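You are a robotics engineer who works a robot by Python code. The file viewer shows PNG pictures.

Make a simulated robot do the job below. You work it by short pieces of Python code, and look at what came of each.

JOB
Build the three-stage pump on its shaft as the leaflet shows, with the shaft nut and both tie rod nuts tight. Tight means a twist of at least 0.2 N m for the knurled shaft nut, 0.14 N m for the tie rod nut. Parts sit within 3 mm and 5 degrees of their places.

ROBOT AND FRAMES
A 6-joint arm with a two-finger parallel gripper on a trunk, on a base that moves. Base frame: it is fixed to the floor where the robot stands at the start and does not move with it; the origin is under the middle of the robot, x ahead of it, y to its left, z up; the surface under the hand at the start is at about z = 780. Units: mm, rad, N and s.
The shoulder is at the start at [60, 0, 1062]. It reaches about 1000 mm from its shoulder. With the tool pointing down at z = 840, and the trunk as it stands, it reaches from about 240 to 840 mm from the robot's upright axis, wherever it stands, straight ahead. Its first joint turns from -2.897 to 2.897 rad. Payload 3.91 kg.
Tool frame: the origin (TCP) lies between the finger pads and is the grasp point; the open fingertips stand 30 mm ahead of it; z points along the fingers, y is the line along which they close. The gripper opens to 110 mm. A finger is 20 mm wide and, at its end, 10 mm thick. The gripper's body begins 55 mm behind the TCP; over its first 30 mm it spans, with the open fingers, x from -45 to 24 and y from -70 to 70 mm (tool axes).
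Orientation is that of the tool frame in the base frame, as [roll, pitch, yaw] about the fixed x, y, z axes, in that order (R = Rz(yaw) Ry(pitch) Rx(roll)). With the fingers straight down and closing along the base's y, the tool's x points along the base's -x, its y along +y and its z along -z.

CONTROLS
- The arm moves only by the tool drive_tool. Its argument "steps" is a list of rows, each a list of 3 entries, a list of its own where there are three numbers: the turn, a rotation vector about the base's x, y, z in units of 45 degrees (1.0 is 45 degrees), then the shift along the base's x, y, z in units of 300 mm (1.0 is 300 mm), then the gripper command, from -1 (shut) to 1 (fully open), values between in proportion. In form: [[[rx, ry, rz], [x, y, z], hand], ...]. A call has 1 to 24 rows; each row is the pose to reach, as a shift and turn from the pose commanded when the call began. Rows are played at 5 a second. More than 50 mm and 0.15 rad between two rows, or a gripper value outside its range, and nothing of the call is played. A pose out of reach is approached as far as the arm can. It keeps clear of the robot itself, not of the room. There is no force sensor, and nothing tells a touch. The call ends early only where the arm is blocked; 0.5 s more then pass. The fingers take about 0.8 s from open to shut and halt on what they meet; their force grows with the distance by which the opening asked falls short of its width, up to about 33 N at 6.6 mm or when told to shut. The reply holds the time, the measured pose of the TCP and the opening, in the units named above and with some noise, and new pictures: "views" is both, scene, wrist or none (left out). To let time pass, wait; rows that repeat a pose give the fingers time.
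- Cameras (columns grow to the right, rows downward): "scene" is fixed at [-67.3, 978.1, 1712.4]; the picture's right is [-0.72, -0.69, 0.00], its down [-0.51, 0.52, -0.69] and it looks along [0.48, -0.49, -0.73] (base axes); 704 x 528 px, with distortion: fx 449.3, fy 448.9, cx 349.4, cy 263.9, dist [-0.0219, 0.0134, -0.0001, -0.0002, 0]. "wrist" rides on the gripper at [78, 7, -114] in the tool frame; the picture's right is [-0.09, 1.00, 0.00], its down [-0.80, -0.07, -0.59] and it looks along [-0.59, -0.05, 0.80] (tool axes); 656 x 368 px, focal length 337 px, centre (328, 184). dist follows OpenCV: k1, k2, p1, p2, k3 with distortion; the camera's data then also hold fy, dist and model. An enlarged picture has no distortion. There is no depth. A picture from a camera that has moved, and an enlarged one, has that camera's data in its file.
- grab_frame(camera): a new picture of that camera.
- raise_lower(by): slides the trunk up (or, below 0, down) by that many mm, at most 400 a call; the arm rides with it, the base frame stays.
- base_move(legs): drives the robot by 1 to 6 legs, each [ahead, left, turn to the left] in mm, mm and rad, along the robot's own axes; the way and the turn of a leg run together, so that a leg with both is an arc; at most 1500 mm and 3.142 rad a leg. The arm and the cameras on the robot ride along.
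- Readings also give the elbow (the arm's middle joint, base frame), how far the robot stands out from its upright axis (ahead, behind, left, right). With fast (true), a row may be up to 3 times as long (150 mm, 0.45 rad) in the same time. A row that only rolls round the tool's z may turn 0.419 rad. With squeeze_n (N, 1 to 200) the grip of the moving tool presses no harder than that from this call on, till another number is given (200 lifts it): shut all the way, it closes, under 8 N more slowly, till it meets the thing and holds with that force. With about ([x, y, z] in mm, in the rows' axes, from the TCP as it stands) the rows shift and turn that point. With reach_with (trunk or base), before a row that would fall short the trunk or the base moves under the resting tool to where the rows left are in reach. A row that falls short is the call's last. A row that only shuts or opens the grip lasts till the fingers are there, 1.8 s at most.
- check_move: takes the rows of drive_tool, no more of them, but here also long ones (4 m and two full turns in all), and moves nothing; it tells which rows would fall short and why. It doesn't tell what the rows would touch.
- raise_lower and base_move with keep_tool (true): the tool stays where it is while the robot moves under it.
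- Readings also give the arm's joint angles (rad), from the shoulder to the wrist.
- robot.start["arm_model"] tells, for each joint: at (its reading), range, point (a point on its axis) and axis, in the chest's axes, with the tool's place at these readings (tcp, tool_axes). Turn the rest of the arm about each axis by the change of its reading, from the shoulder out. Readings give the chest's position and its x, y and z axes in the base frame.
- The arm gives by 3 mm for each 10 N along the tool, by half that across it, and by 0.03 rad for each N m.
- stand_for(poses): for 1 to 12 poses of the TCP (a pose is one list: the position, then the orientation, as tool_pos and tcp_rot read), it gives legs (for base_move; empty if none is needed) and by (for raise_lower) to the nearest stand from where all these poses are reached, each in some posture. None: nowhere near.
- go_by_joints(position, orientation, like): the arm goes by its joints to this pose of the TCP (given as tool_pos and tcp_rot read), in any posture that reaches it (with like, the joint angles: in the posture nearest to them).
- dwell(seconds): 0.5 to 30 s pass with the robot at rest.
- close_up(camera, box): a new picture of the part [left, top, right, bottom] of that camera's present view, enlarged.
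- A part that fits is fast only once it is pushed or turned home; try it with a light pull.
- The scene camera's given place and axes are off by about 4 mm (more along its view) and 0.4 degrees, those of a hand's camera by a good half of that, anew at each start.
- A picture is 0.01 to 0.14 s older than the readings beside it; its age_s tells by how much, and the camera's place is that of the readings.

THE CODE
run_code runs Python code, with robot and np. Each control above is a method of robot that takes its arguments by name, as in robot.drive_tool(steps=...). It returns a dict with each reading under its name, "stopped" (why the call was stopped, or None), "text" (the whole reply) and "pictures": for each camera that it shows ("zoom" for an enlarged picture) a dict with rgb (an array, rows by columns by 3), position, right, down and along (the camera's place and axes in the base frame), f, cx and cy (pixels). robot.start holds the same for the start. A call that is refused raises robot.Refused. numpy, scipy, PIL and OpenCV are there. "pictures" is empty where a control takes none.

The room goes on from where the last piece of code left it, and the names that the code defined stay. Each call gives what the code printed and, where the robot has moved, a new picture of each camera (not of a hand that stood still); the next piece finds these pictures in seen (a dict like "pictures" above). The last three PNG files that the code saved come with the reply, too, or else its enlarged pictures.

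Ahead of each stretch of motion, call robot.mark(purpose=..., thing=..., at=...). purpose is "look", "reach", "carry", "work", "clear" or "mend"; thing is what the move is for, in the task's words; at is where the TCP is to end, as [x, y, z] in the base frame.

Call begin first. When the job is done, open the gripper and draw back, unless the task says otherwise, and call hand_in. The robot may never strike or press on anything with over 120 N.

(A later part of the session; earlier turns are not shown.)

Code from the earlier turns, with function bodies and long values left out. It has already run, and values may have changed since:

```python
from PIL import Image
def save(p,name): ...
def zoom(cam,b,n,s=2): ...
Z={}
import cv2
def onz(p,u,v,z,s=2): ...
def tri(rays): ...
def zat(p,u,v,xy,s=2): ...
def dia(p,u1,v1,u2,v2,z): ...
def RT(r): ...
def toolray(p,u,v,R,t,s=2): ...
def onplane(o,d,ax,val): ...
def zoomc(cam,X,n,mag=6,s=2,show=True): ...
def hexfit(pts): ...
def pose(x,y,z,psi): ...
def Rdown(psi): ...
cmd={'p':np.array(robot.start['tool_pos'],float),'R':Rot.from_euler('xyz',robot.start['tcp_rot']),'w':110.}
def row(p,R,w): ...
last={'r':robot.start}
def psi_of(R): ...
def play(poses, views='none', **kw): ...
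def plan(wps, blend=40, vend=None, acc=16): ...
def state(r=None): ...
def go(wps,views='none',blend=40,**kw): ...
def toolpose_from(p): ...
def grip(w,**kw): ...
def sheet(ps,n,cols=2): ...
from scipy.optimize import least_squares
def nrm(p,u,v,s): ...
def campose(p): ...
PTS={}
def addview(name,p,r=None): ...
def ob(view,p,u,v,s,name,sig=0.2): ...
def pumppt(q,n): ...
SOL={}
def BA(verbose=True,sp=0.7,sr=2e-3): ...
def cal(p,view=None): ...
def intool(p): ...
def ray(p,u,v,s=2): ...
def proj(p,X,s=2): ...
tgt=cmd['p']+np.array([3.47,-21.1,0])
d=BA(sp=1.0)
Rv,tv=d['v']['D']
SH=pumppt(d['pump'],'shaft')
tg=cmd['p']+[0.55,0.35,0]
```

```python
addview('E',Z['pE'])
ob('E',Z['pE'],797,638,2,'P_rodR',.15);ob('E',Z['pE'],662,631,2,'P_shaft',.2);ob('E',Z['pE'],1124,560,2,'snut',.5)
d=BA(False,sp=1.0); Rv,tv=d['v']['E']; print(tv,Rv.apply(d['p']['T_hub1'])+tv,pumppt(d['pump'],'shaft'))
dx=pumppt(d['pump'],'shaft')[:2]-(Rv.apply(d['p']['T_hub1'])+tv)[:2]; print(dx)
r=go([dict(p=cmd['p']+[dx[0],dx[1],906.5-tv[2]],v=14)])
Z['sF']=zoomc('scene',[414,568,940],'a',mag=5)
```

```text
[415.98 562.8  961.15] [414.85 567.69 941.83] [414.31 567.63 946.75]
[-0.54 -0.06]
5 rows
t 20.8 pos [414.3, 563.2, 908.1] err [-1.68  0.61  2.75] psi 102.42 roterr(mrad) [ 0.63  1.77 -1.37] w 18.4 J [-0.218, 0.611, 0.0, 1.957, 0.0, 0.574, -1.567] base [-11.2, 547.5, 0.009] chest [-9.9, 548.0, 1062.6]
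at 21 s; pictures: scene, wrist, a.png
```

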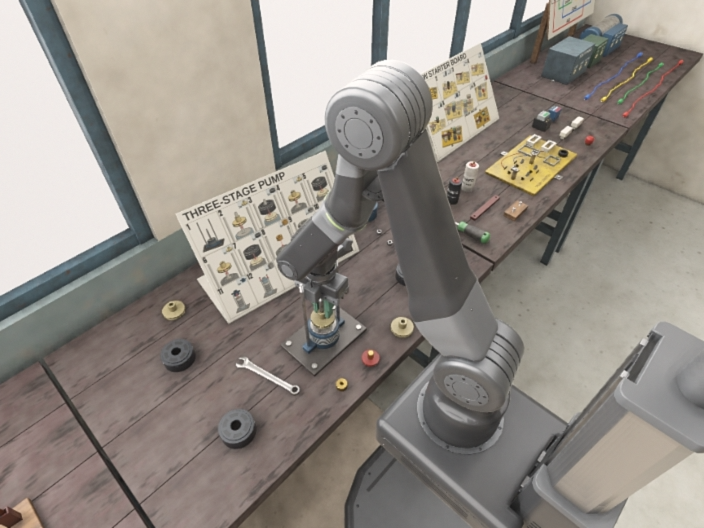

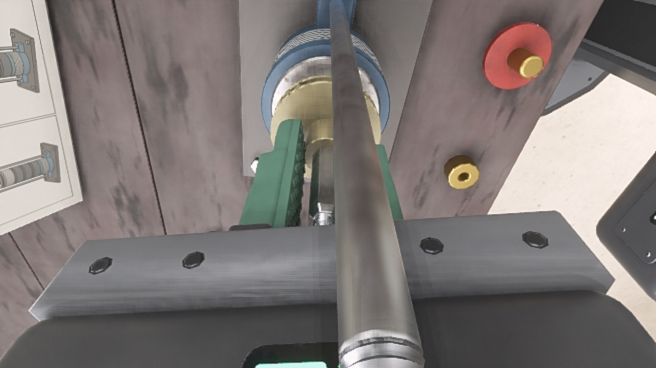

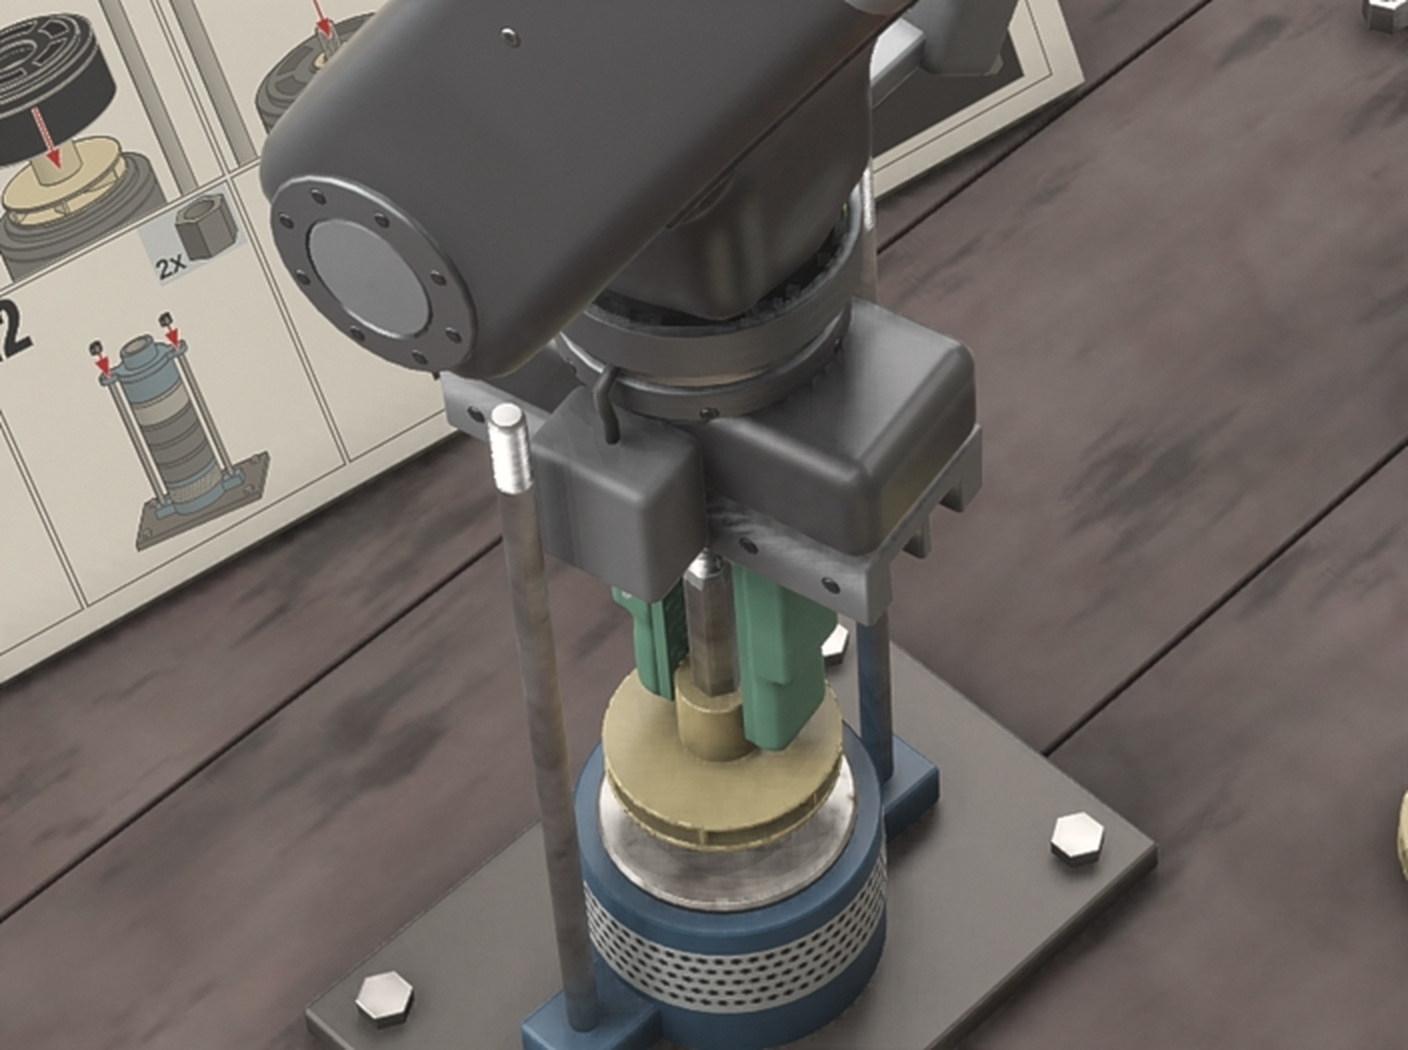

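```python
OFF=np.array([-0.5,0.15,1.0])   # true minus commanded
def tcp_for(center,psi,xoff,z):
    return np.array([center[0],center[1],z])-Rdown(psi).apply([xoff,0,0])
robot.mark(purpose='clear',thing='impeller',at=[415,563,1070])
r=grip(34)
p0=cmd['p'].copy()
D1=SOL['p']['dif1']; g=tcp_for(D1,76,-5,D1[2]-3-8+30)-OFF
robot.mark(purpose='reach',thing='diffuser',at=(g+OFF).round().tolist())
r=go([dict(p=p0+[0,0,85],w=40,v=32,b=1),dict(p=p0+[0,0,180],w=60,b=40),dict(p=[g[0]+8,440,1075],psi=88,w=88,b=70),dict(p=g+[0,0,70],psi=76,b=35),dict(p=g,v=22)])
Z['g1']=zoom('wrist',[150,0,510,200],'a'); Z['sG']=zoomc('scene',[414,568,870],'b',mag=8)
print(toolpose_from(Z['g1'])[1])
```

```text
grip 33.6 t 21.4
18 rows
t 26.2 pos [391.5, 261.3, 831.0] err [0.93 0.65 1.98] psi 75.89 roterr(mrad) [ 4.75  2.51 -1.85] w 87.8 J [0.553, 0.888, 0.0, 1.724, 0.003, 0.531, -1.88] base [-11.2, 547.5, 0.009] chest [-9.3, 547.7, 1061.3]
a {'position': [364.5, 187.8, 943.0], 'right': [-0.9443, 0.3293, 0.0026], 'down': [0.2657, 0.7572, 0.5967], 'along': [0.1945, 0.5642, -0.8024], 'f': 613.3, 'cx': 324.4, 'cy': 335.3, 'age_s': 0.043} (368, 656, 3)
[390.62 261.58 829.09]
at 26 s; pictures: scene, wrist, a.png, b.png
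```

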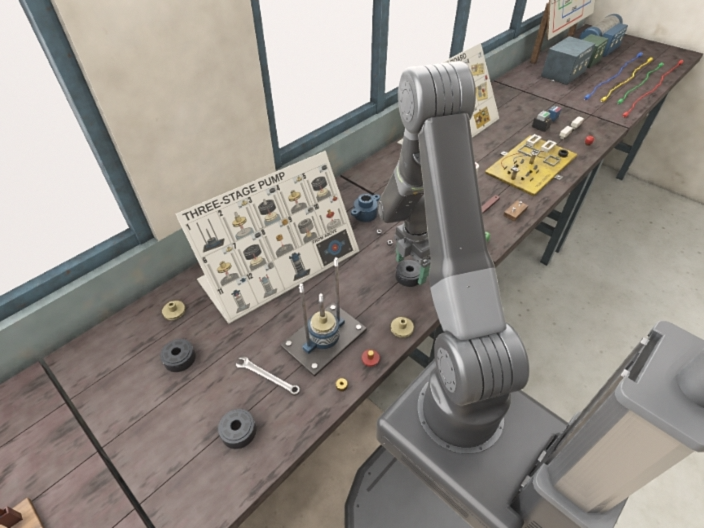

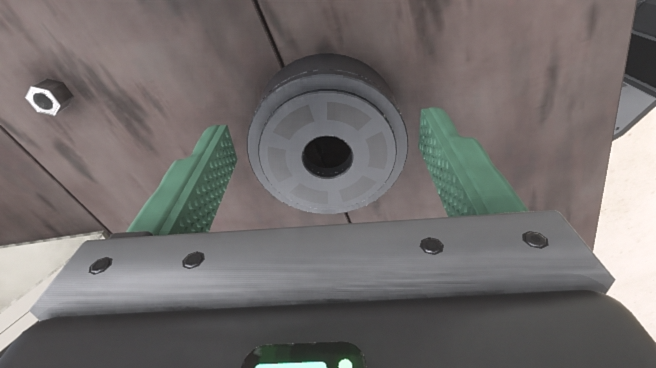

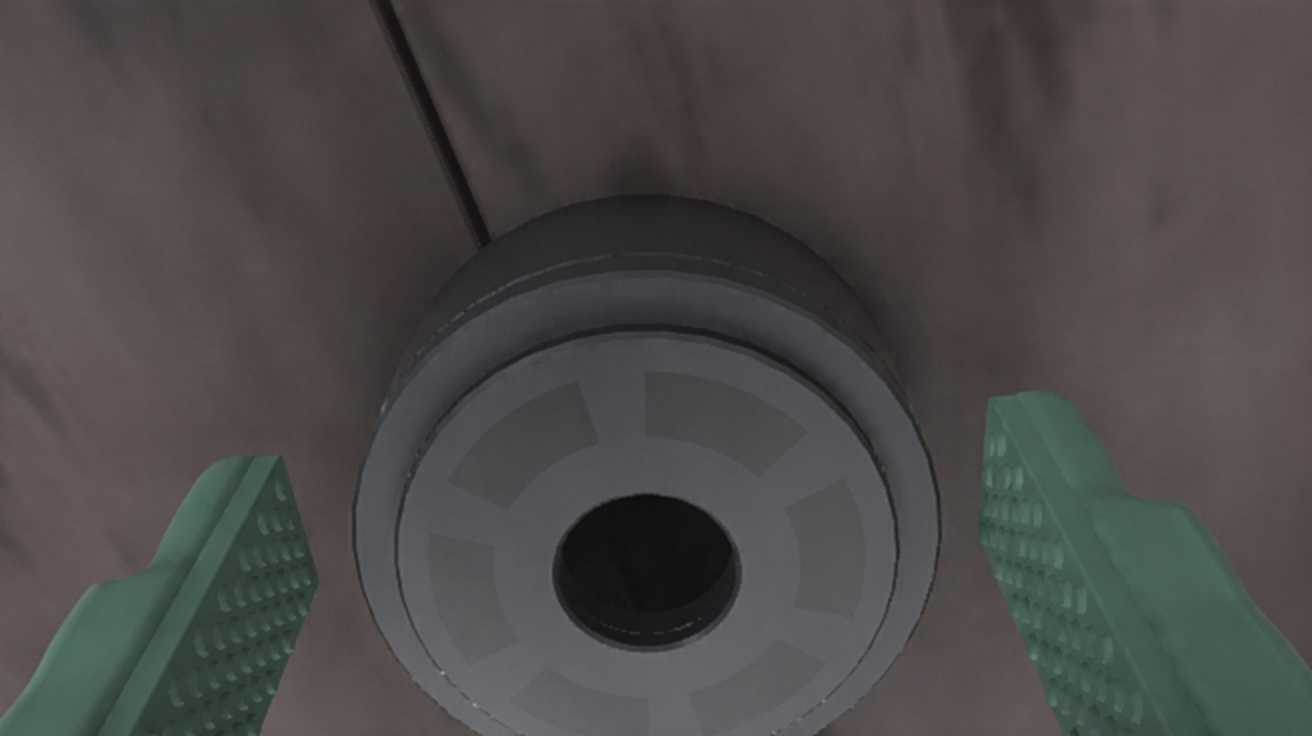

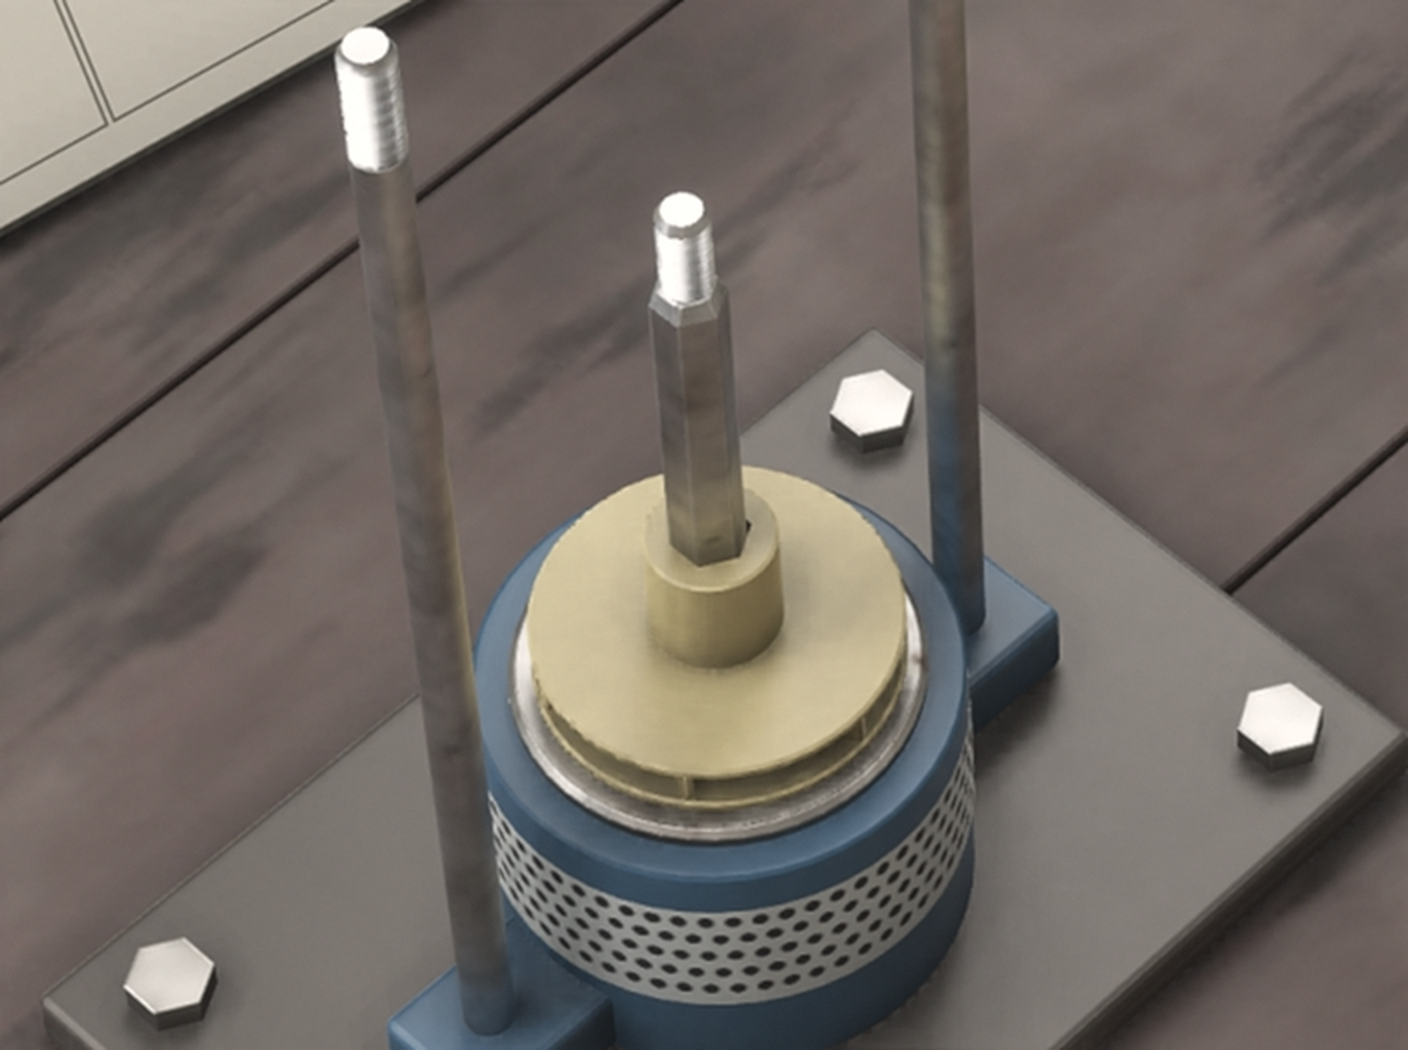

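```python
from scipy.ndimage import map_coordinates, gaussian_filter
def circ(c,R,angs): 
    a=np.radians(angs); return np.array(c,float)+R*np.stack([np.cos(a),np.sin(a),0*a],1)
def edgepts(p,c,R,angs,rng=5,sign=0):
    g=gaussian_filter(p['rgb'].astype(float),(0.8,0.8,0)); uv=proj(p,circ(c,R,angs),1); uo=proj(p,circ(c,R+.1,angs),1); ut=proj(p,circ(c,R,np.array(angs)+.1),1)-uv
    n=np.stack([ut[:,1],-ut[:,0]],1); n/=np.linalg.norm(n,axis=1)[:,None]; n*=np.sign(((uo-uv)*n).sum(1))[:,None]
    ts=np.arange(-rng,rng+.01,.25); out=[]
    for k in range(len(uv)):
        q=uv[k]+ts[:,None]*n[k]
        if q.min()<1 or q[:,0].max()>g.shape[1]-2 or q[:,1].max()>g.shape[0]-2: continue
        pr=np.stack([map_coordinates(g[...,j],[q[:,1],q[:,0]],order=1) for j in range(3)],1); dv=np.gradient(pr,axis=0)
        m=np.linalg.norm(dv,axis=1) if sign==0 else sign*dv.sum(1)
        i=int(m.argmax())
        if 0<i<len(ts)-1 and m[i]>0.6:
            lo,hi=max(i-3,0),min(i+4,len(ts)); w=np.clip(m[lo:hi]-.6*m[i],0,None); out.append(uv[k]+(ts[lo:hi]@w/w.sum())*n[k])
    return np.array(out)
def fitc(p,c,R,angs=np.arange(0,360,4.),free='xyR',rng=6,sign=0):
    x=np.array([*c,R],float); idx=['xyzR'.index(k) for k in free]
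    for it,rg in enumerate((rng,max(rng/2,2.5),2.5)):
        e=edgepts(p,x[:3],x[3],angs,rg,sign); rays=[ray(p,u,v,1) for u,v in e]; o=rays[0][0]; D=np.array([q[1] for q in rays])
        def f(y):
            z=x.copy(); z[idx]=y; X=o+D*((z[2]-o[2])/D[:,2])[:,None]; return np.hypot(X[:,0]-z[0],X[:,1]-z[1])-z[3]
        s=least_squares(f,x[idx],loss='cauchy',f_scale=.1); x[idx]=s.x
    return x,round(float(np.median(np.abs(s.fun))),3),len(e)
def overlay(p,circles,n,s=2,pts=()):
    im=cv2.resize(p['rgb'],None,fx=s,fy=s,interpolation=cv2.INTER_CUBIC)
    for c in circles:
        for u,v in proj(p,circ(c[:3],c[3],np.arange(0,360,6.)),s): cv2.circle(im,(int(round(u)),int(round(v))),1,(255,0,0),-1)
    for X in pts:
        u,v=proj(p,X,s)[0]; cv2.drawMarker(im,(int(round(u)),int(round(v))),(0,255,255),cv2.MARKER_CROSS,12,1)
    Image.fromarray(im).save(n+'.png')
SH=pumppt(SOL['pump'],'shaft')
print('hubtop',zat(cal(Z['sG']),712,537,SH[:2]))
q=intool(Z['g1'])
for z in (18,19,20):
    c=onz(q,647,572,z); print(z,fitc(q,c,11.6,sign=1),fitc(q,c,30.7,sign=-1,rng=3),fitc(q,c+[0,0,3.5],37,angs=np.r_[70:140:3,220:290:3],sign=-1))
Z['g1s']=zoomc('scene',D1,'b',mag=12)
c=onz(q,647,572,19); overlay(q,[[*c,11.5],[*c,31],[*(c+[0,0,3]),37],[*(c+[0,0,31]),37]],'a')
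```

```text
hubtop [413.93 567.17 871.44]
18 (array([-4.87,  0.81, 18.  , 11.71]), 0.062, 86) (array([-4.52,  0.8 , 18.  , 30.78]), 0.053, 55) (array([-4.87,  0.75, 21.5 , 36.7 ]), 0.031, 45)
19 (array([-5.5 ,  0.75, 19.  , 11.8 ]), 0.062, 86) (array([-5.16,  0.74, 19.  , 31.02]), 0.054, 56) (array([-5.48,  0.69, 22.5 , 36.97]), 0.032, 45)
20 (array([-6.12,  0.69, 20.  , 11.89]), 0.063, 86) (array([-5.79,  0.68, 20.  , 31.26]), 0.054, 57) (array([-6.09,  0.64, 23.5 , 37.24]), 0.032, 45)
at 26 s; pictures: b.png, a.png
```

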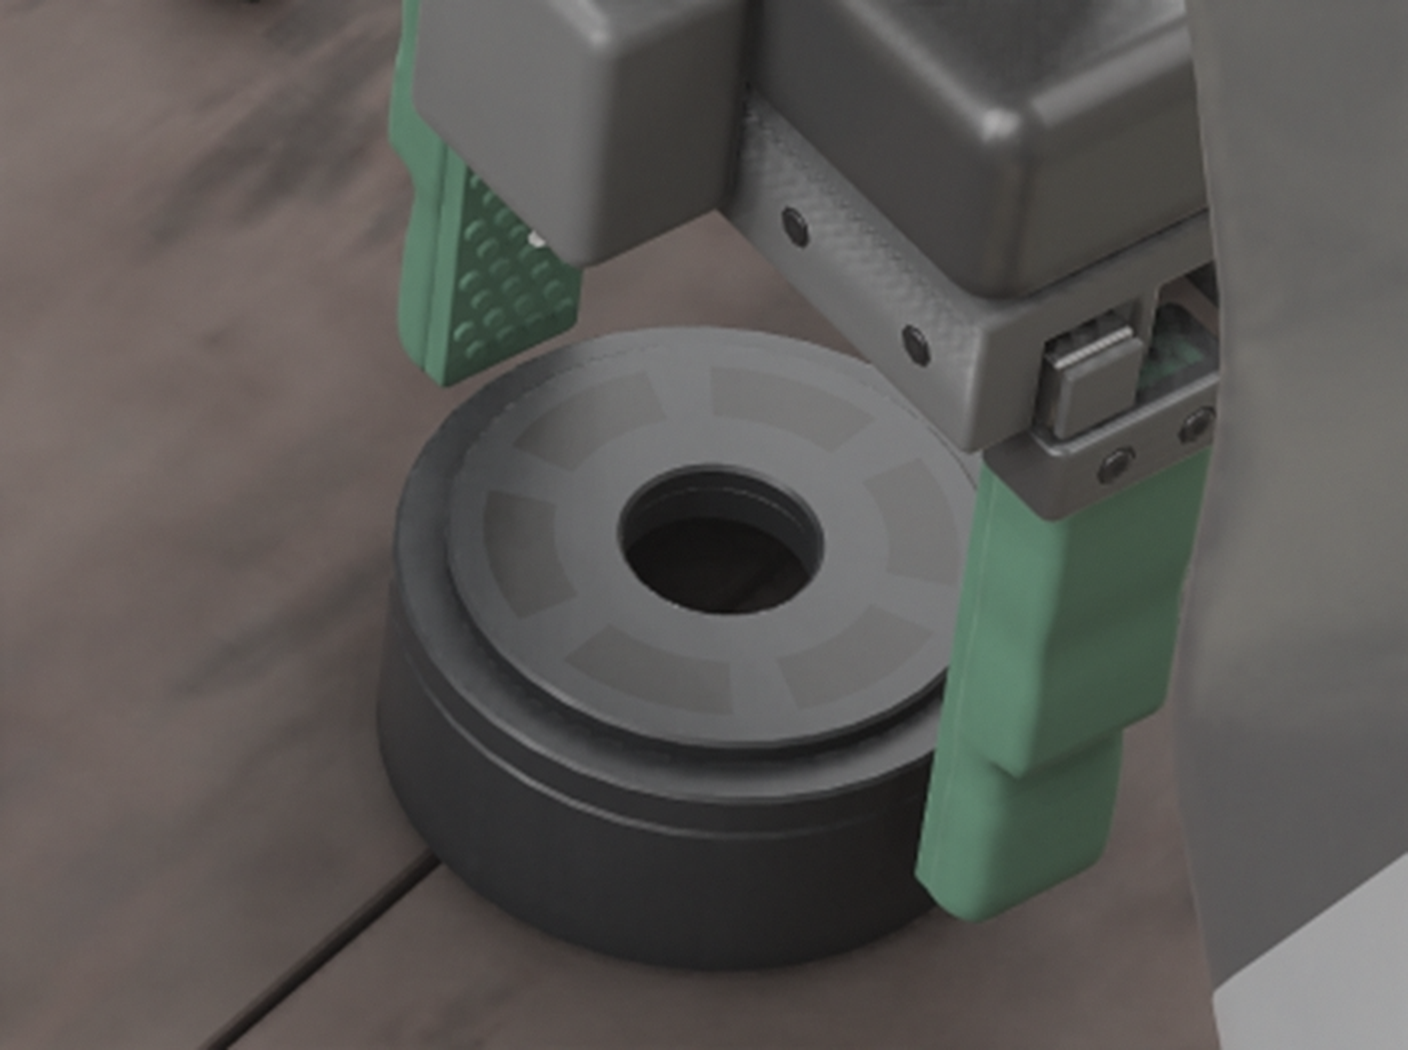

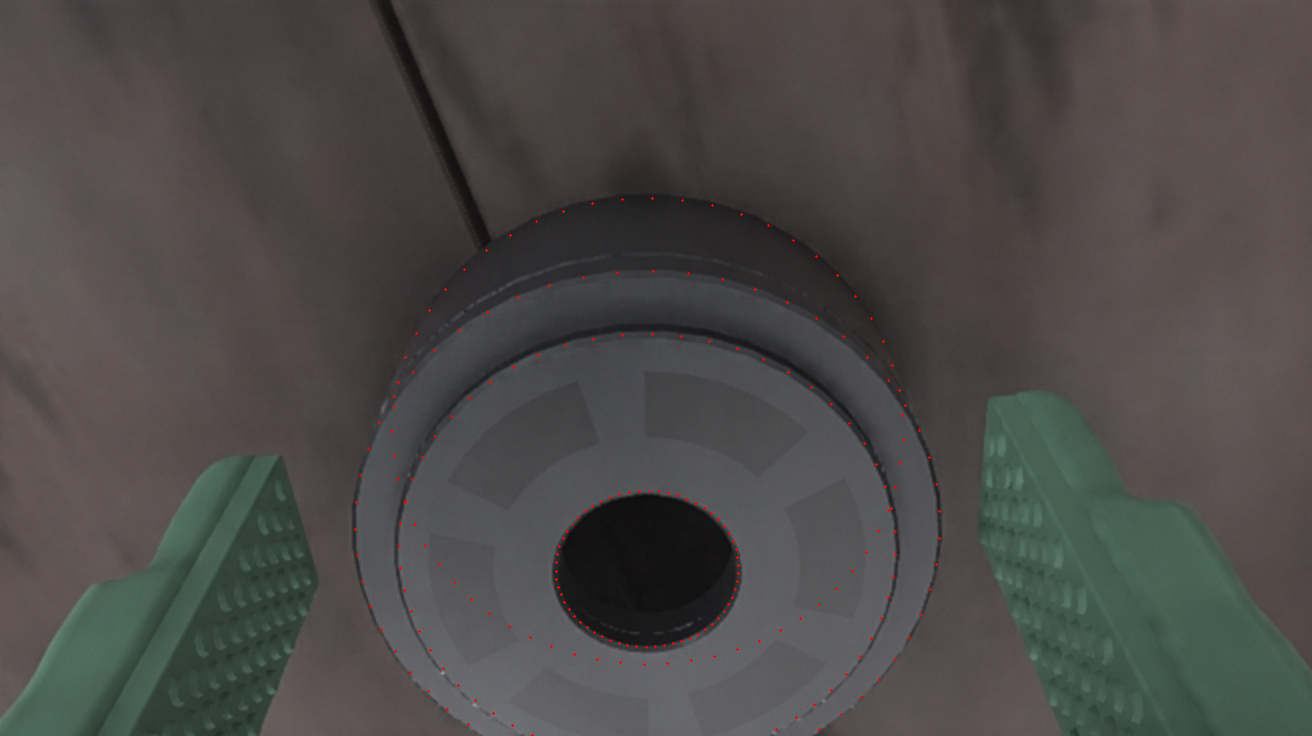

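```python
q=cal(Z['g1s']); c=onz(q,721,539,811); x=fitc(q,c,11.8,sign=1); print(x); c=x[0][:3]
print('spigot top edge',fitc(q,c,30.5,angs=np.r_[70:190:3],free='R',rng=4))
print('shoulder',fitc(q,c-[0,0,3],37,angs=np.r_[20:120:3],free='R',rng=4))
for R in (37,37.5): print('bottom',R,fitc(q,[c[0],c[1],779],R,angs=np.r_[80:170:3],free='z',rng=8))
print('outer R', [np.linalg.norm(zat(q,u,v,c[:2])[:2]-c[:2]) for u,v in [(395,540),(378,700)]])
print('near side',[zat(q,u,v,c[:2]+37.3*(q['position'][:2]-c[:2])/np.linalg.norm(q['position'][:2]-c[:2]))[2] for u,v in [(712,800),(710,833),(700,968)]])
q=cal(Z['i1']); c=SOL['p']['imp1']; print('imp disc',fitc(q,[c[0],c[1],790],28,angs=np.r_[-120:30:3],free='zR',rng=8),fitc(q,[c[0],c[1],779],28,angs=np.r_[60:180:3],free='z',rng=8))
q=cal(Z['sG']); print('seated disc',fitc(q,[SH[0],SH[1],852],28,angs=np.r_[-130:-50:3,-20:50:3],free='zR',rng=8),fitc(q,[SH[0],SH[1],841],28,angs=np.r_[100:190:3],free='z',rng=4))
q=cal(Z['sh']); print('base disc',fitc(q,[SH[0],SH[1],839],30.5,angs=np.r_[-130:-50:3,-20:50:3],free='zR',rng=8),'blue',fitc(q,[SH[0],SH[1],836],37,angs=np.r_[-80:-50:3,-30:50:3],free='zR',rng=8))
overlay(cal(Z['sG']),[[SH[0],SH[1],869.3,10],[SH[0],SH[1],851,28],[SH[0],SH[1],841.3,28],[SH[0],SH[1],839,31],[SH[0],SH[1],836,37.3]],'a')
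```

```text
(array([391.4 , 265.44, 811.  ,  11.71]), 0.039, 83)
spigot top edge (array([391.4 , 265.44, 811.  ,  30.78]), 0.044, 23)
shoulder (array([391.4 , 265.44, 808.  ,  37.48]), 0.159, 29)
bottom 37 (array([391.4 , 265.44, 778.35,  37.  ]), 0.034, 30)
bottom 37.5 (array([391.4 , 265.44, 778.98,  37.5 ]), 0.053, 30)
outer R [np.float64(36.68894046895289), np.float64(36.72853789155409)]
near side [np.float64(808.2198327247768), np.float64(802.6723181971727), np.float64(779.542240156299)]
imp disc (array([295.02, 412.39, 787.34,  28.04]), 0.022, 50) (array([295.02, 412.39, 779.26,  28.  ]), 0.048, 40)
seated disc (array([414.31, 567.63, 852.19,  27.86]), 0.165, 50) (array([414.31, 567.63, 839.65,  28.  ]), 0.181, 18)
base disc (array([414.31, 567.63, 841.43,  30.14]), 0.042, 51) blue (array([414.31, 567.63, 838.27,  36.5 ]), 0.059, 36)
at 26 s; pictures: a.png
```

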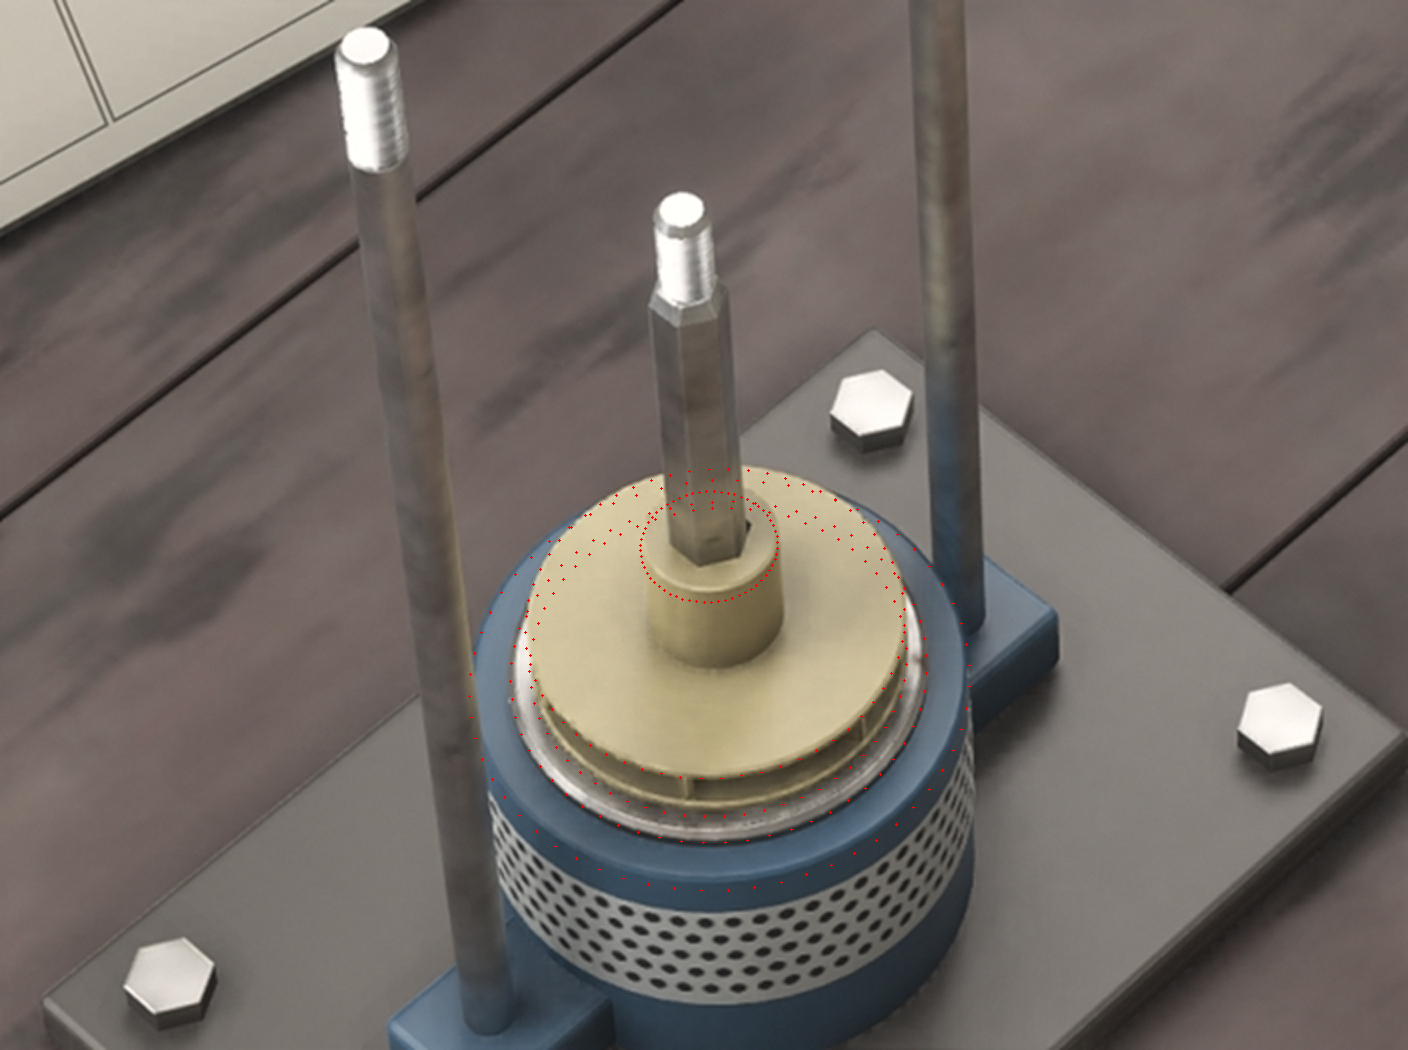

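```python
robot.mark(purpose='reach',thing='diffuser',at=last['r']['tool_pos'])
r=grip(0)
Z['g1b']=zoom('wrist',[190,40,470,220],'a')
q=intool(Z['g1b']); x=fitc(q,[-5.5,0,19],11.8,sign=1); print(x); hd=x[0][:3]
if 70<r['grip_width']<77:
    OFF=np.array([-0.9,0.1,1.4])
    t=tcp_for(SH,76,hd[0],968)-Rdown(76).apply([0,hd[1],0])-OFF; p0=cmd['p'].copy()
    robot.mark(purpose='carry',thing='diffuser',at=[round(t[0]),round(t[1]),895])
    r=go([dict(p=p0+[0,0,70],v=35,b=35),dict(p=[405,420,1112],b=70),dict(p=[t[0],t[1],1112],b=28),dict(p=t,v=30)])
    Z['pH']=zoom('wrist',[190,40,470,220],'a'); Z['sH']=zoomc('scene',[414,568,940],'b',mag=7)
```

```text
grip 72.8 t 27.5
a {'position': [364.1, 188.0, 943.3], 'right': [-0.9445, 0.3288, 0.0023], 'down': [0.2654, 0.7581, 0.5957], 'along': [0.1941, 0.5632, -0.8032], 'f': 688.1, 'cx': 323.9, 'cy': 294.4, 'age_s': 0.047} (368, 656, 3)
(array([-5.72, -0.16, 19.  , 11.81]), 0.052, 89)
17 rows
t 32.1 pos [414.5, 563.0, 967.7] err [0.83 0.98 1.1 ] psi 75.84 roterr(mrad) [ 0.39  1.54 -2.86] w 72.8 J [-0.22, 0.463, 0.0, 1.92, 0.003, 0.761, -1.105] base [-11.2, 547.5, 0.009] chest [-10.0, 548.4, 1061.4]
a {'position': [388.2, 489.6, 1081.0], 'right': [-0.9445, 0.3286, 0.0042], 'down': [0.2662, 0.7575, 0.596], 'along': [0.1927, 0.564, -0.803], 'f': 688.1, 'cx': 323.9, 'cy': 294.4, 'age_s': 0.045} (368, 656, 3)
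at 32 s; pictures: scene, wrist, a.png, b.png
```

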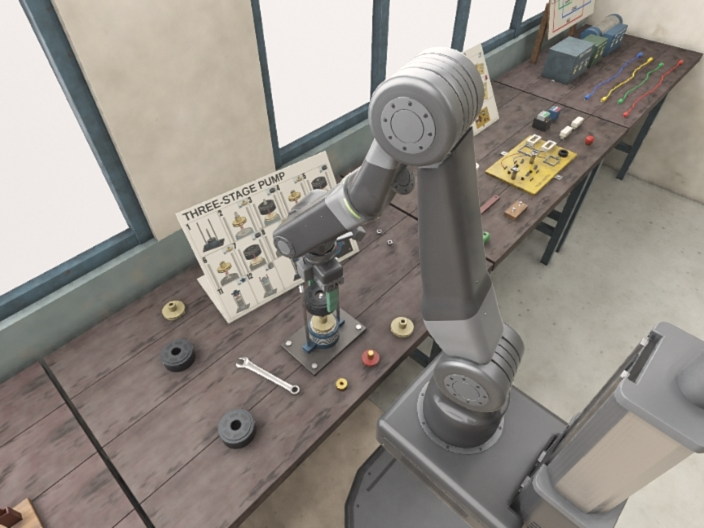

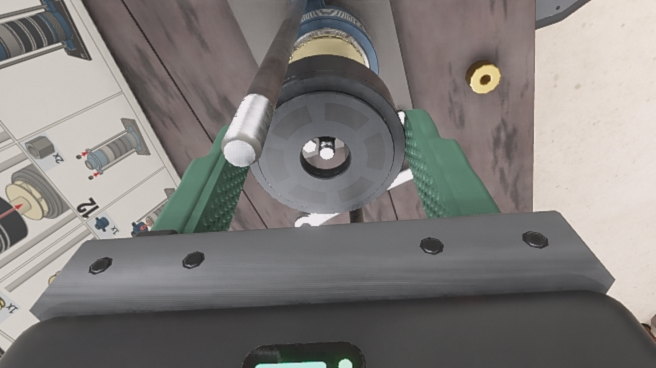

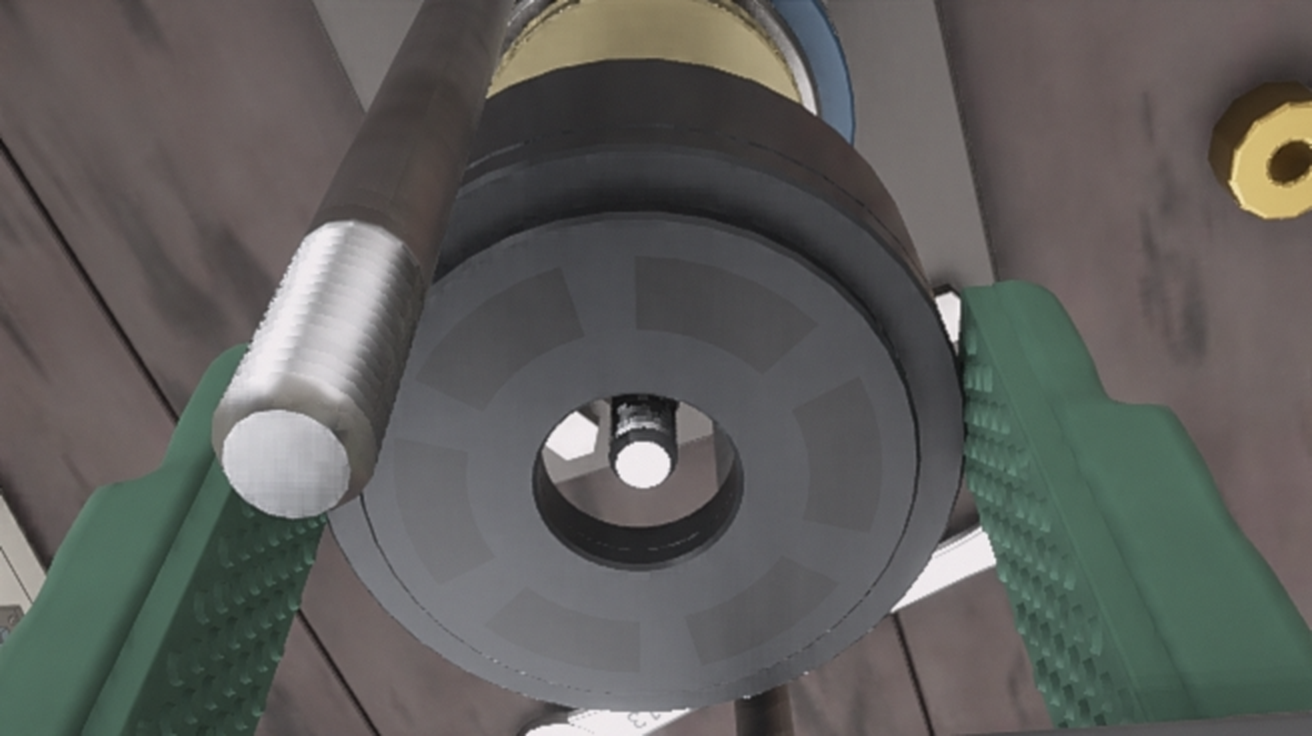

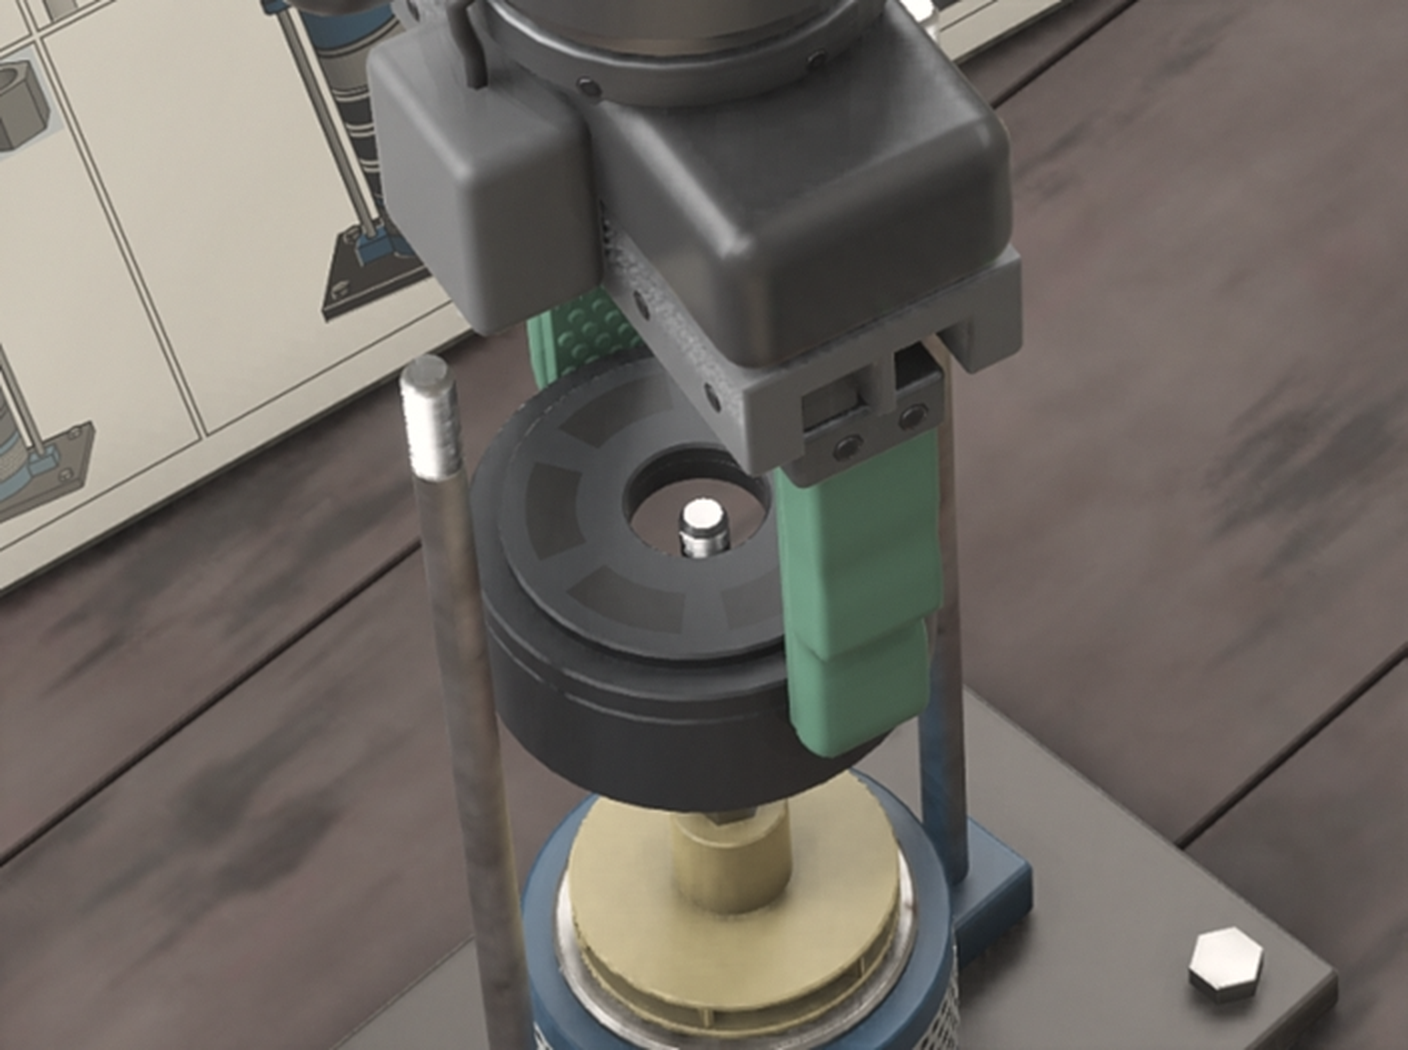

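```python
addview('H',Z['pH'])
ob('H',Z['pH'],286,463,2,'P_rodR',.12);ob('H',Z['pH'],643,464,2,'P_shaft',.12);ob('H',Z['pH'],1292,162,2,'snut',.6)
PTS['T_d1']=np.array([-5.7,-.16,19.])
q=intool(Z['pH']); x=fitc(q,[-5.7,0,19],11.8,angs=np.r_[70:290:4],sign=1); print(x, fitc(q,[-5.7,0,19],31,sign=-1,rng=3))
ob('H',Z['pH'],*proj(q,x[0][:3])[0],2,'T_d1',.1)
q=cal(Z['sH']); c=onz(q,697,500,948.7); x=fitc(q,c,11.8,angs=np.r_[-40:170:4],free='xy',rng=3); print(x); x2=fitc(q,c,30.8,angs=np.r_[40:170:3],free='xy',rng=3);print(x2)
ob('H',Z['sH'],*proj(q,x[0][:3])[0],2,'T_d1',.2)
d=BA(True,sp=1.0); Rv,tv=d['v']['H']; SH=pumppt(d['pump'],'shaft'); w=Rv.apply(d['p']['T_d1'])+tv; print(tv,w,SH,'dx',SH-w,(Rv*Rdown(76).inv()).as_rotvec()*1000,'OFF',tv-cmd['p'])
for n in('rodL','rodR'): print(n,Rv.inv().apply(pumppt(d['pump'],n)-tv))
```

```text
(array([-5.61, -0.13, 19.  , 11.91]), 0.019, 53) (array([-5.5 , -0.12, 19.  , 31.  ]), 0.072, 71)
(array([415.85, 567.41, 948.7 ,  11.8 ]), 0.073, 46)
(array([415.35, 568.38, 948.7 ,  30.8 ]), 0.069, 39)
cost 12.434694490280211 n 127
scene [ 3.77 -3.82 -1.22  0.65 -6.33 -3.3 ] [1.04 1.18 1.29 1.4  1.28 1.97]
wrist [ 1.94 -1.13  0.85 -0.79  1.04  1.81] [1.18 1.42 1.85 0.37 0.26 0.54]
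pump [ 414.31  567.53    0.     45.06   75.06  793.15   50.03 1023.82  946.72  841.26    1.09] yawdeg 0.27781302098181243
view 0 [ 0.34 -0.23 -0.66  0.41  0.1  -0.1 ]
view 1 [-0.15  0.16 -0.01 -0.43 -0.42 -0.12]
view 2 [ 0.03 -0.04  0.01  0.43  0.42  0.22]
view B [ 0.41 -0.68 -0.89 -0.85 -0.92  0.81]
view C [ 0.92 -0.4   0.63  0.84  0.07  0.17]
view D [ 0.24 -0.22 -0.26  0.49  1.17 -0.79]
view E [-0.15  0.99  0.88 -1.05 -0.27 -0.14]
view H [-1.08  0.09  0.31 -0.01  0.26  0.15]
nut1 [565.72 190.91 789.32]; nut2 [512.03 204.65 789.32]; earA [656.63 203.13 821.23]; earB [657.   102.5  821.22]; head [656.79 152.93 843.47]; dif1 [391.29 265.59 811.04]; dif2 [375.77 856.08 811.04]; dif3 [621.59 846.28 811.05]; imp2 [756.08 779.75 808.01]; imp3 [803.15 161.37 808.01]; snut [291.76 630.93 793.33]; imp1 [295.04 412.35 808.01]; seat [412.21 134.36 817.77]; pop [290.9  534.88 810.54]; T_hub1 [-5.03 -0.01 19.32]; T_d1 [-4.48  0.01 17.21]; 
[]
[414.05 563.62 967.17] [415.1  568.02 949.97] [414.31 567.53 946.72] dx [-0.78 -0.49 -3.25] [ 2.83  2.91 -3.17] OFF [0.38 1.61 0.57]
rodL [-52.41  13.4  -56.5 ]
rodR [ 44.47 -11.59 -56.78]
at 32 s; pictures: none, as the robot has not moved
```

```python
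tg=cmd['p']+[-0.95,-0.75,0]
r=go([dict(p=tg+[0,0,-8],v=10,b=3),dict(p=tg+[0,0,-50],v=16,b=3),dict(p=tg+[0,0,894.5-967.2],v=7)])
Z['pI']=zoom('wrist',[150,0,510,240],'a'); Z['sI']=zoomc('scene',[414,568,870],'b',mag=9)
print(toolpose_from(Z['pI'])[1])
```

```text
7 rows
t 33.9 pos [412.0, 563.0, 895.3] err [-0.72  1.73  1.4 ] psi 75.95 roterr(mrad) [ 2.33  5.18 -0.85] w 72.8 J [-0.218, 0.641, 0.0, 1.969, 0.003, 0.534, -1.108] base [-11.2, 547.5, 0.009] chest [-9.8, 548.5, 1061.4]
a {'position': [387.1, 488.7, 1008.7], 'right': [-0.9442, 0.3295, 0.0041], 'down': [0.2667, 0.757, 0.5965], 'along': [0.1933, 0.5643, -0.8027], 'f': 516.1, 'cx': 324.9, 'cy': 282.1, 'age_s': 0.035} (368, 656, 3)
[413.05 562.5  894.76]
at 34 s; pictures: scene, wrist, a.png, b.png
```

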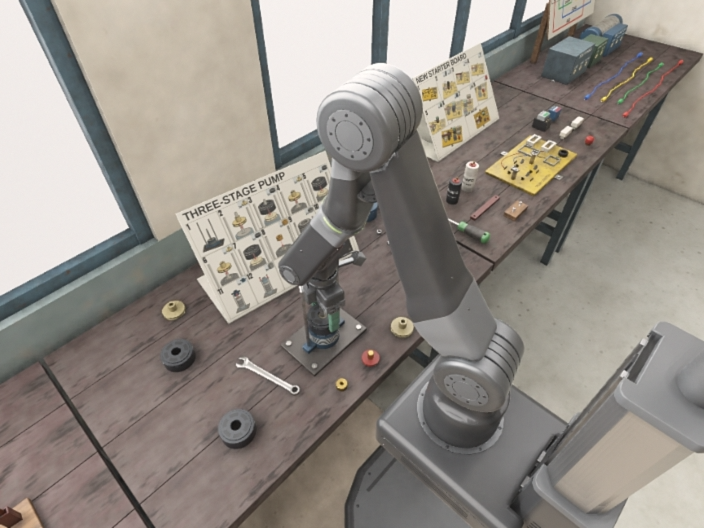

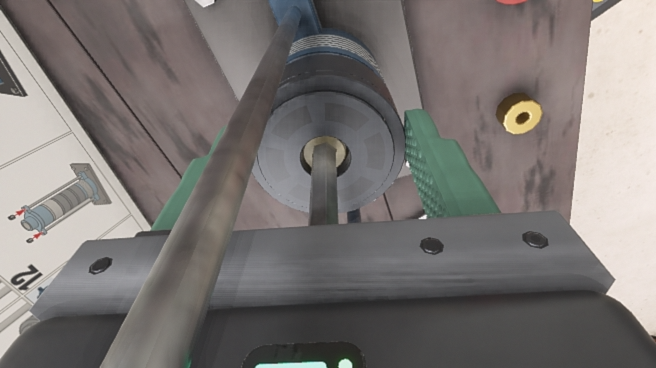

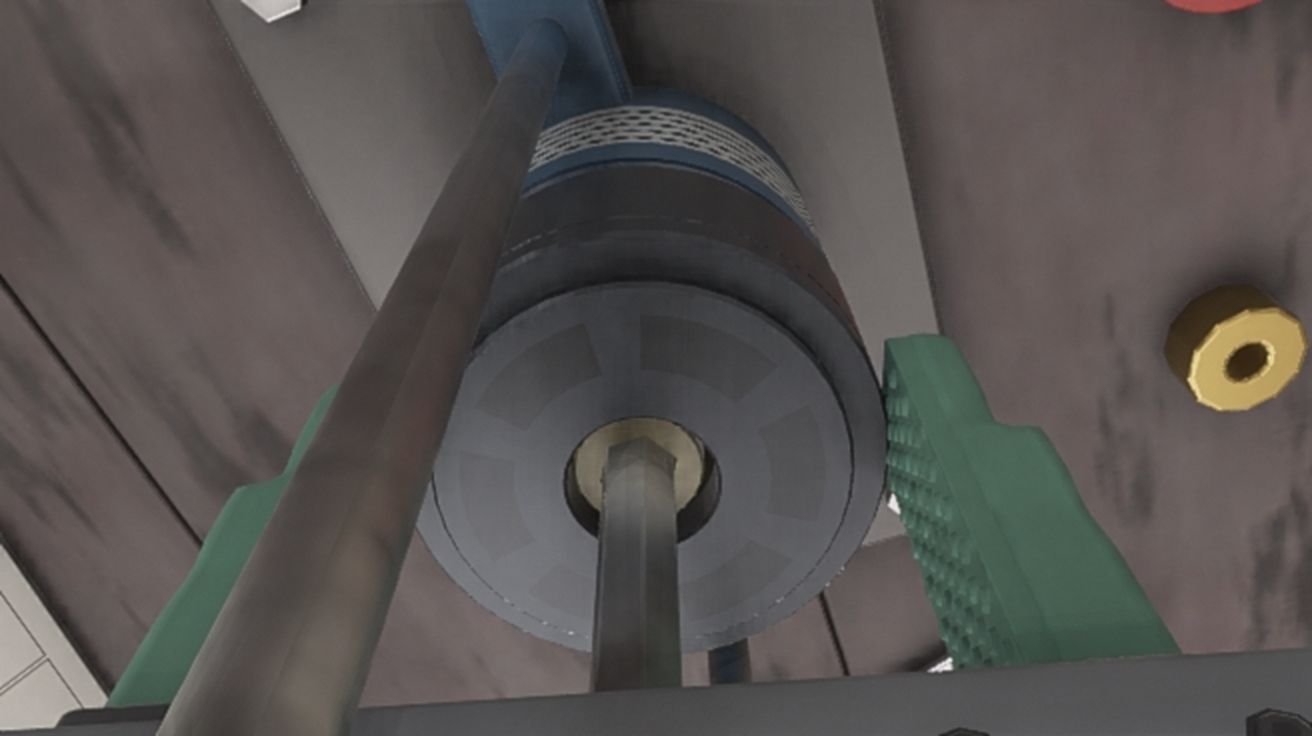

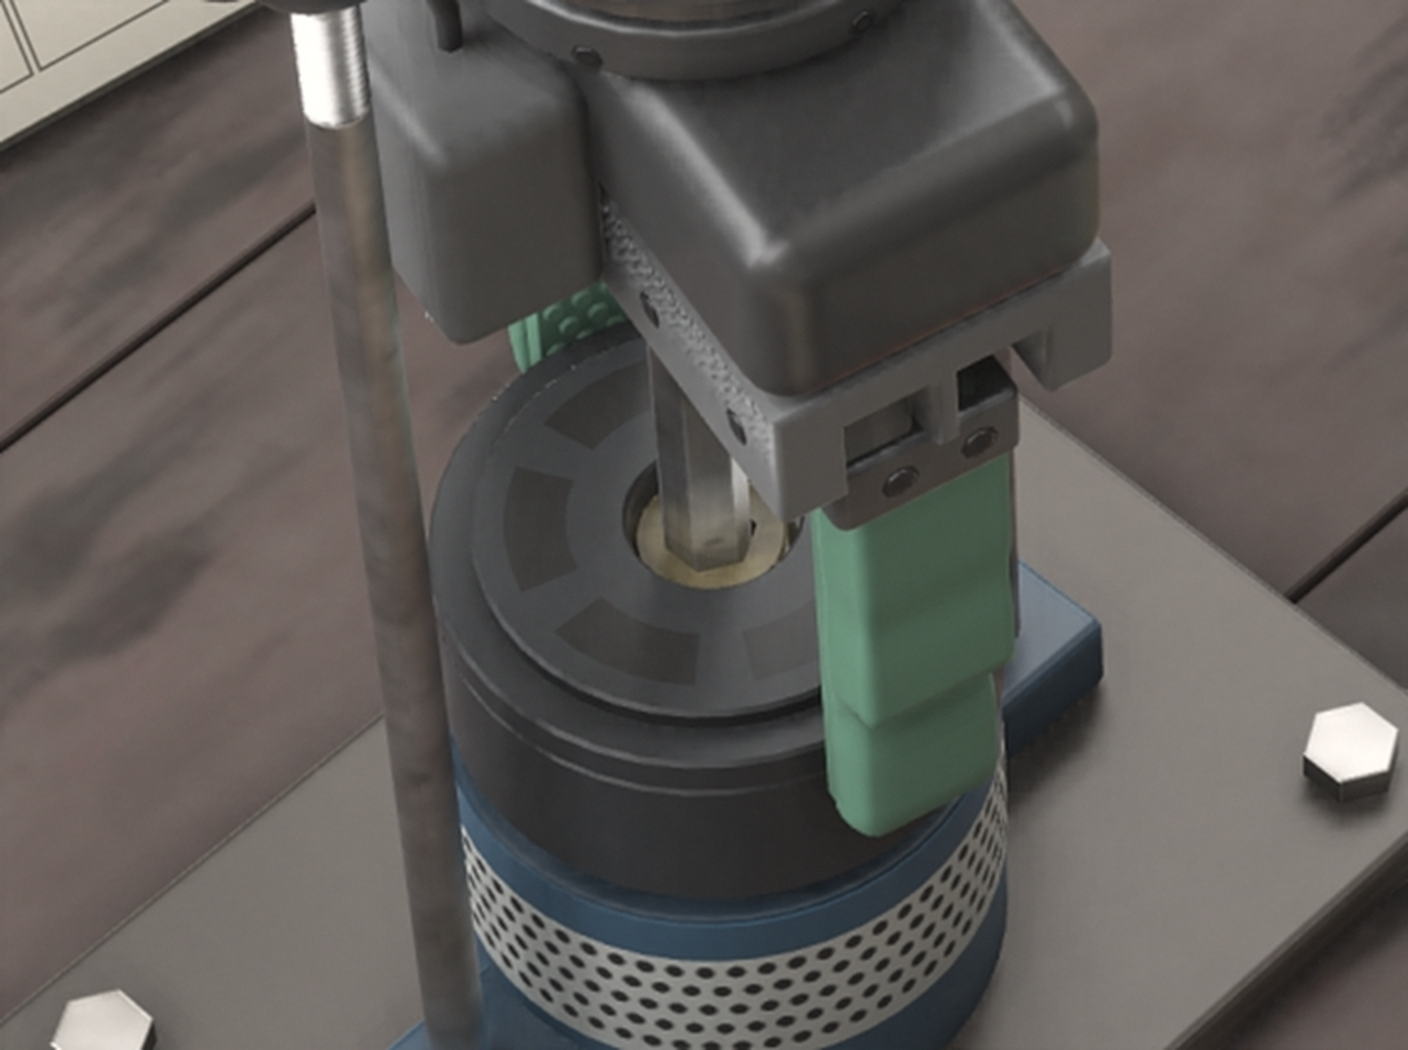

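```python
robot.mark(purpose='clear',thing='diffuser',at=[413,563,1070])
r=grip(86)
Z['sJ']=zoomc('scene',[414,568,870],'b',mag=9)
q=cal(Z['sJ'])
for z in (871,874): print(fitc(q,[SH[0],SH[1],z],30.78,angs=np.r_[40:170:3],free='z',rng=4))
```

```text
grip 85.8 t 34.7
(array([414.31, 567.53, 870.31,  30.78]), 0.303, 30)
(array([414.31, 567.53, 872.09,  30.78]), 0.283, 19)
at 35 s; pictures: scene, wrist, b.png
```

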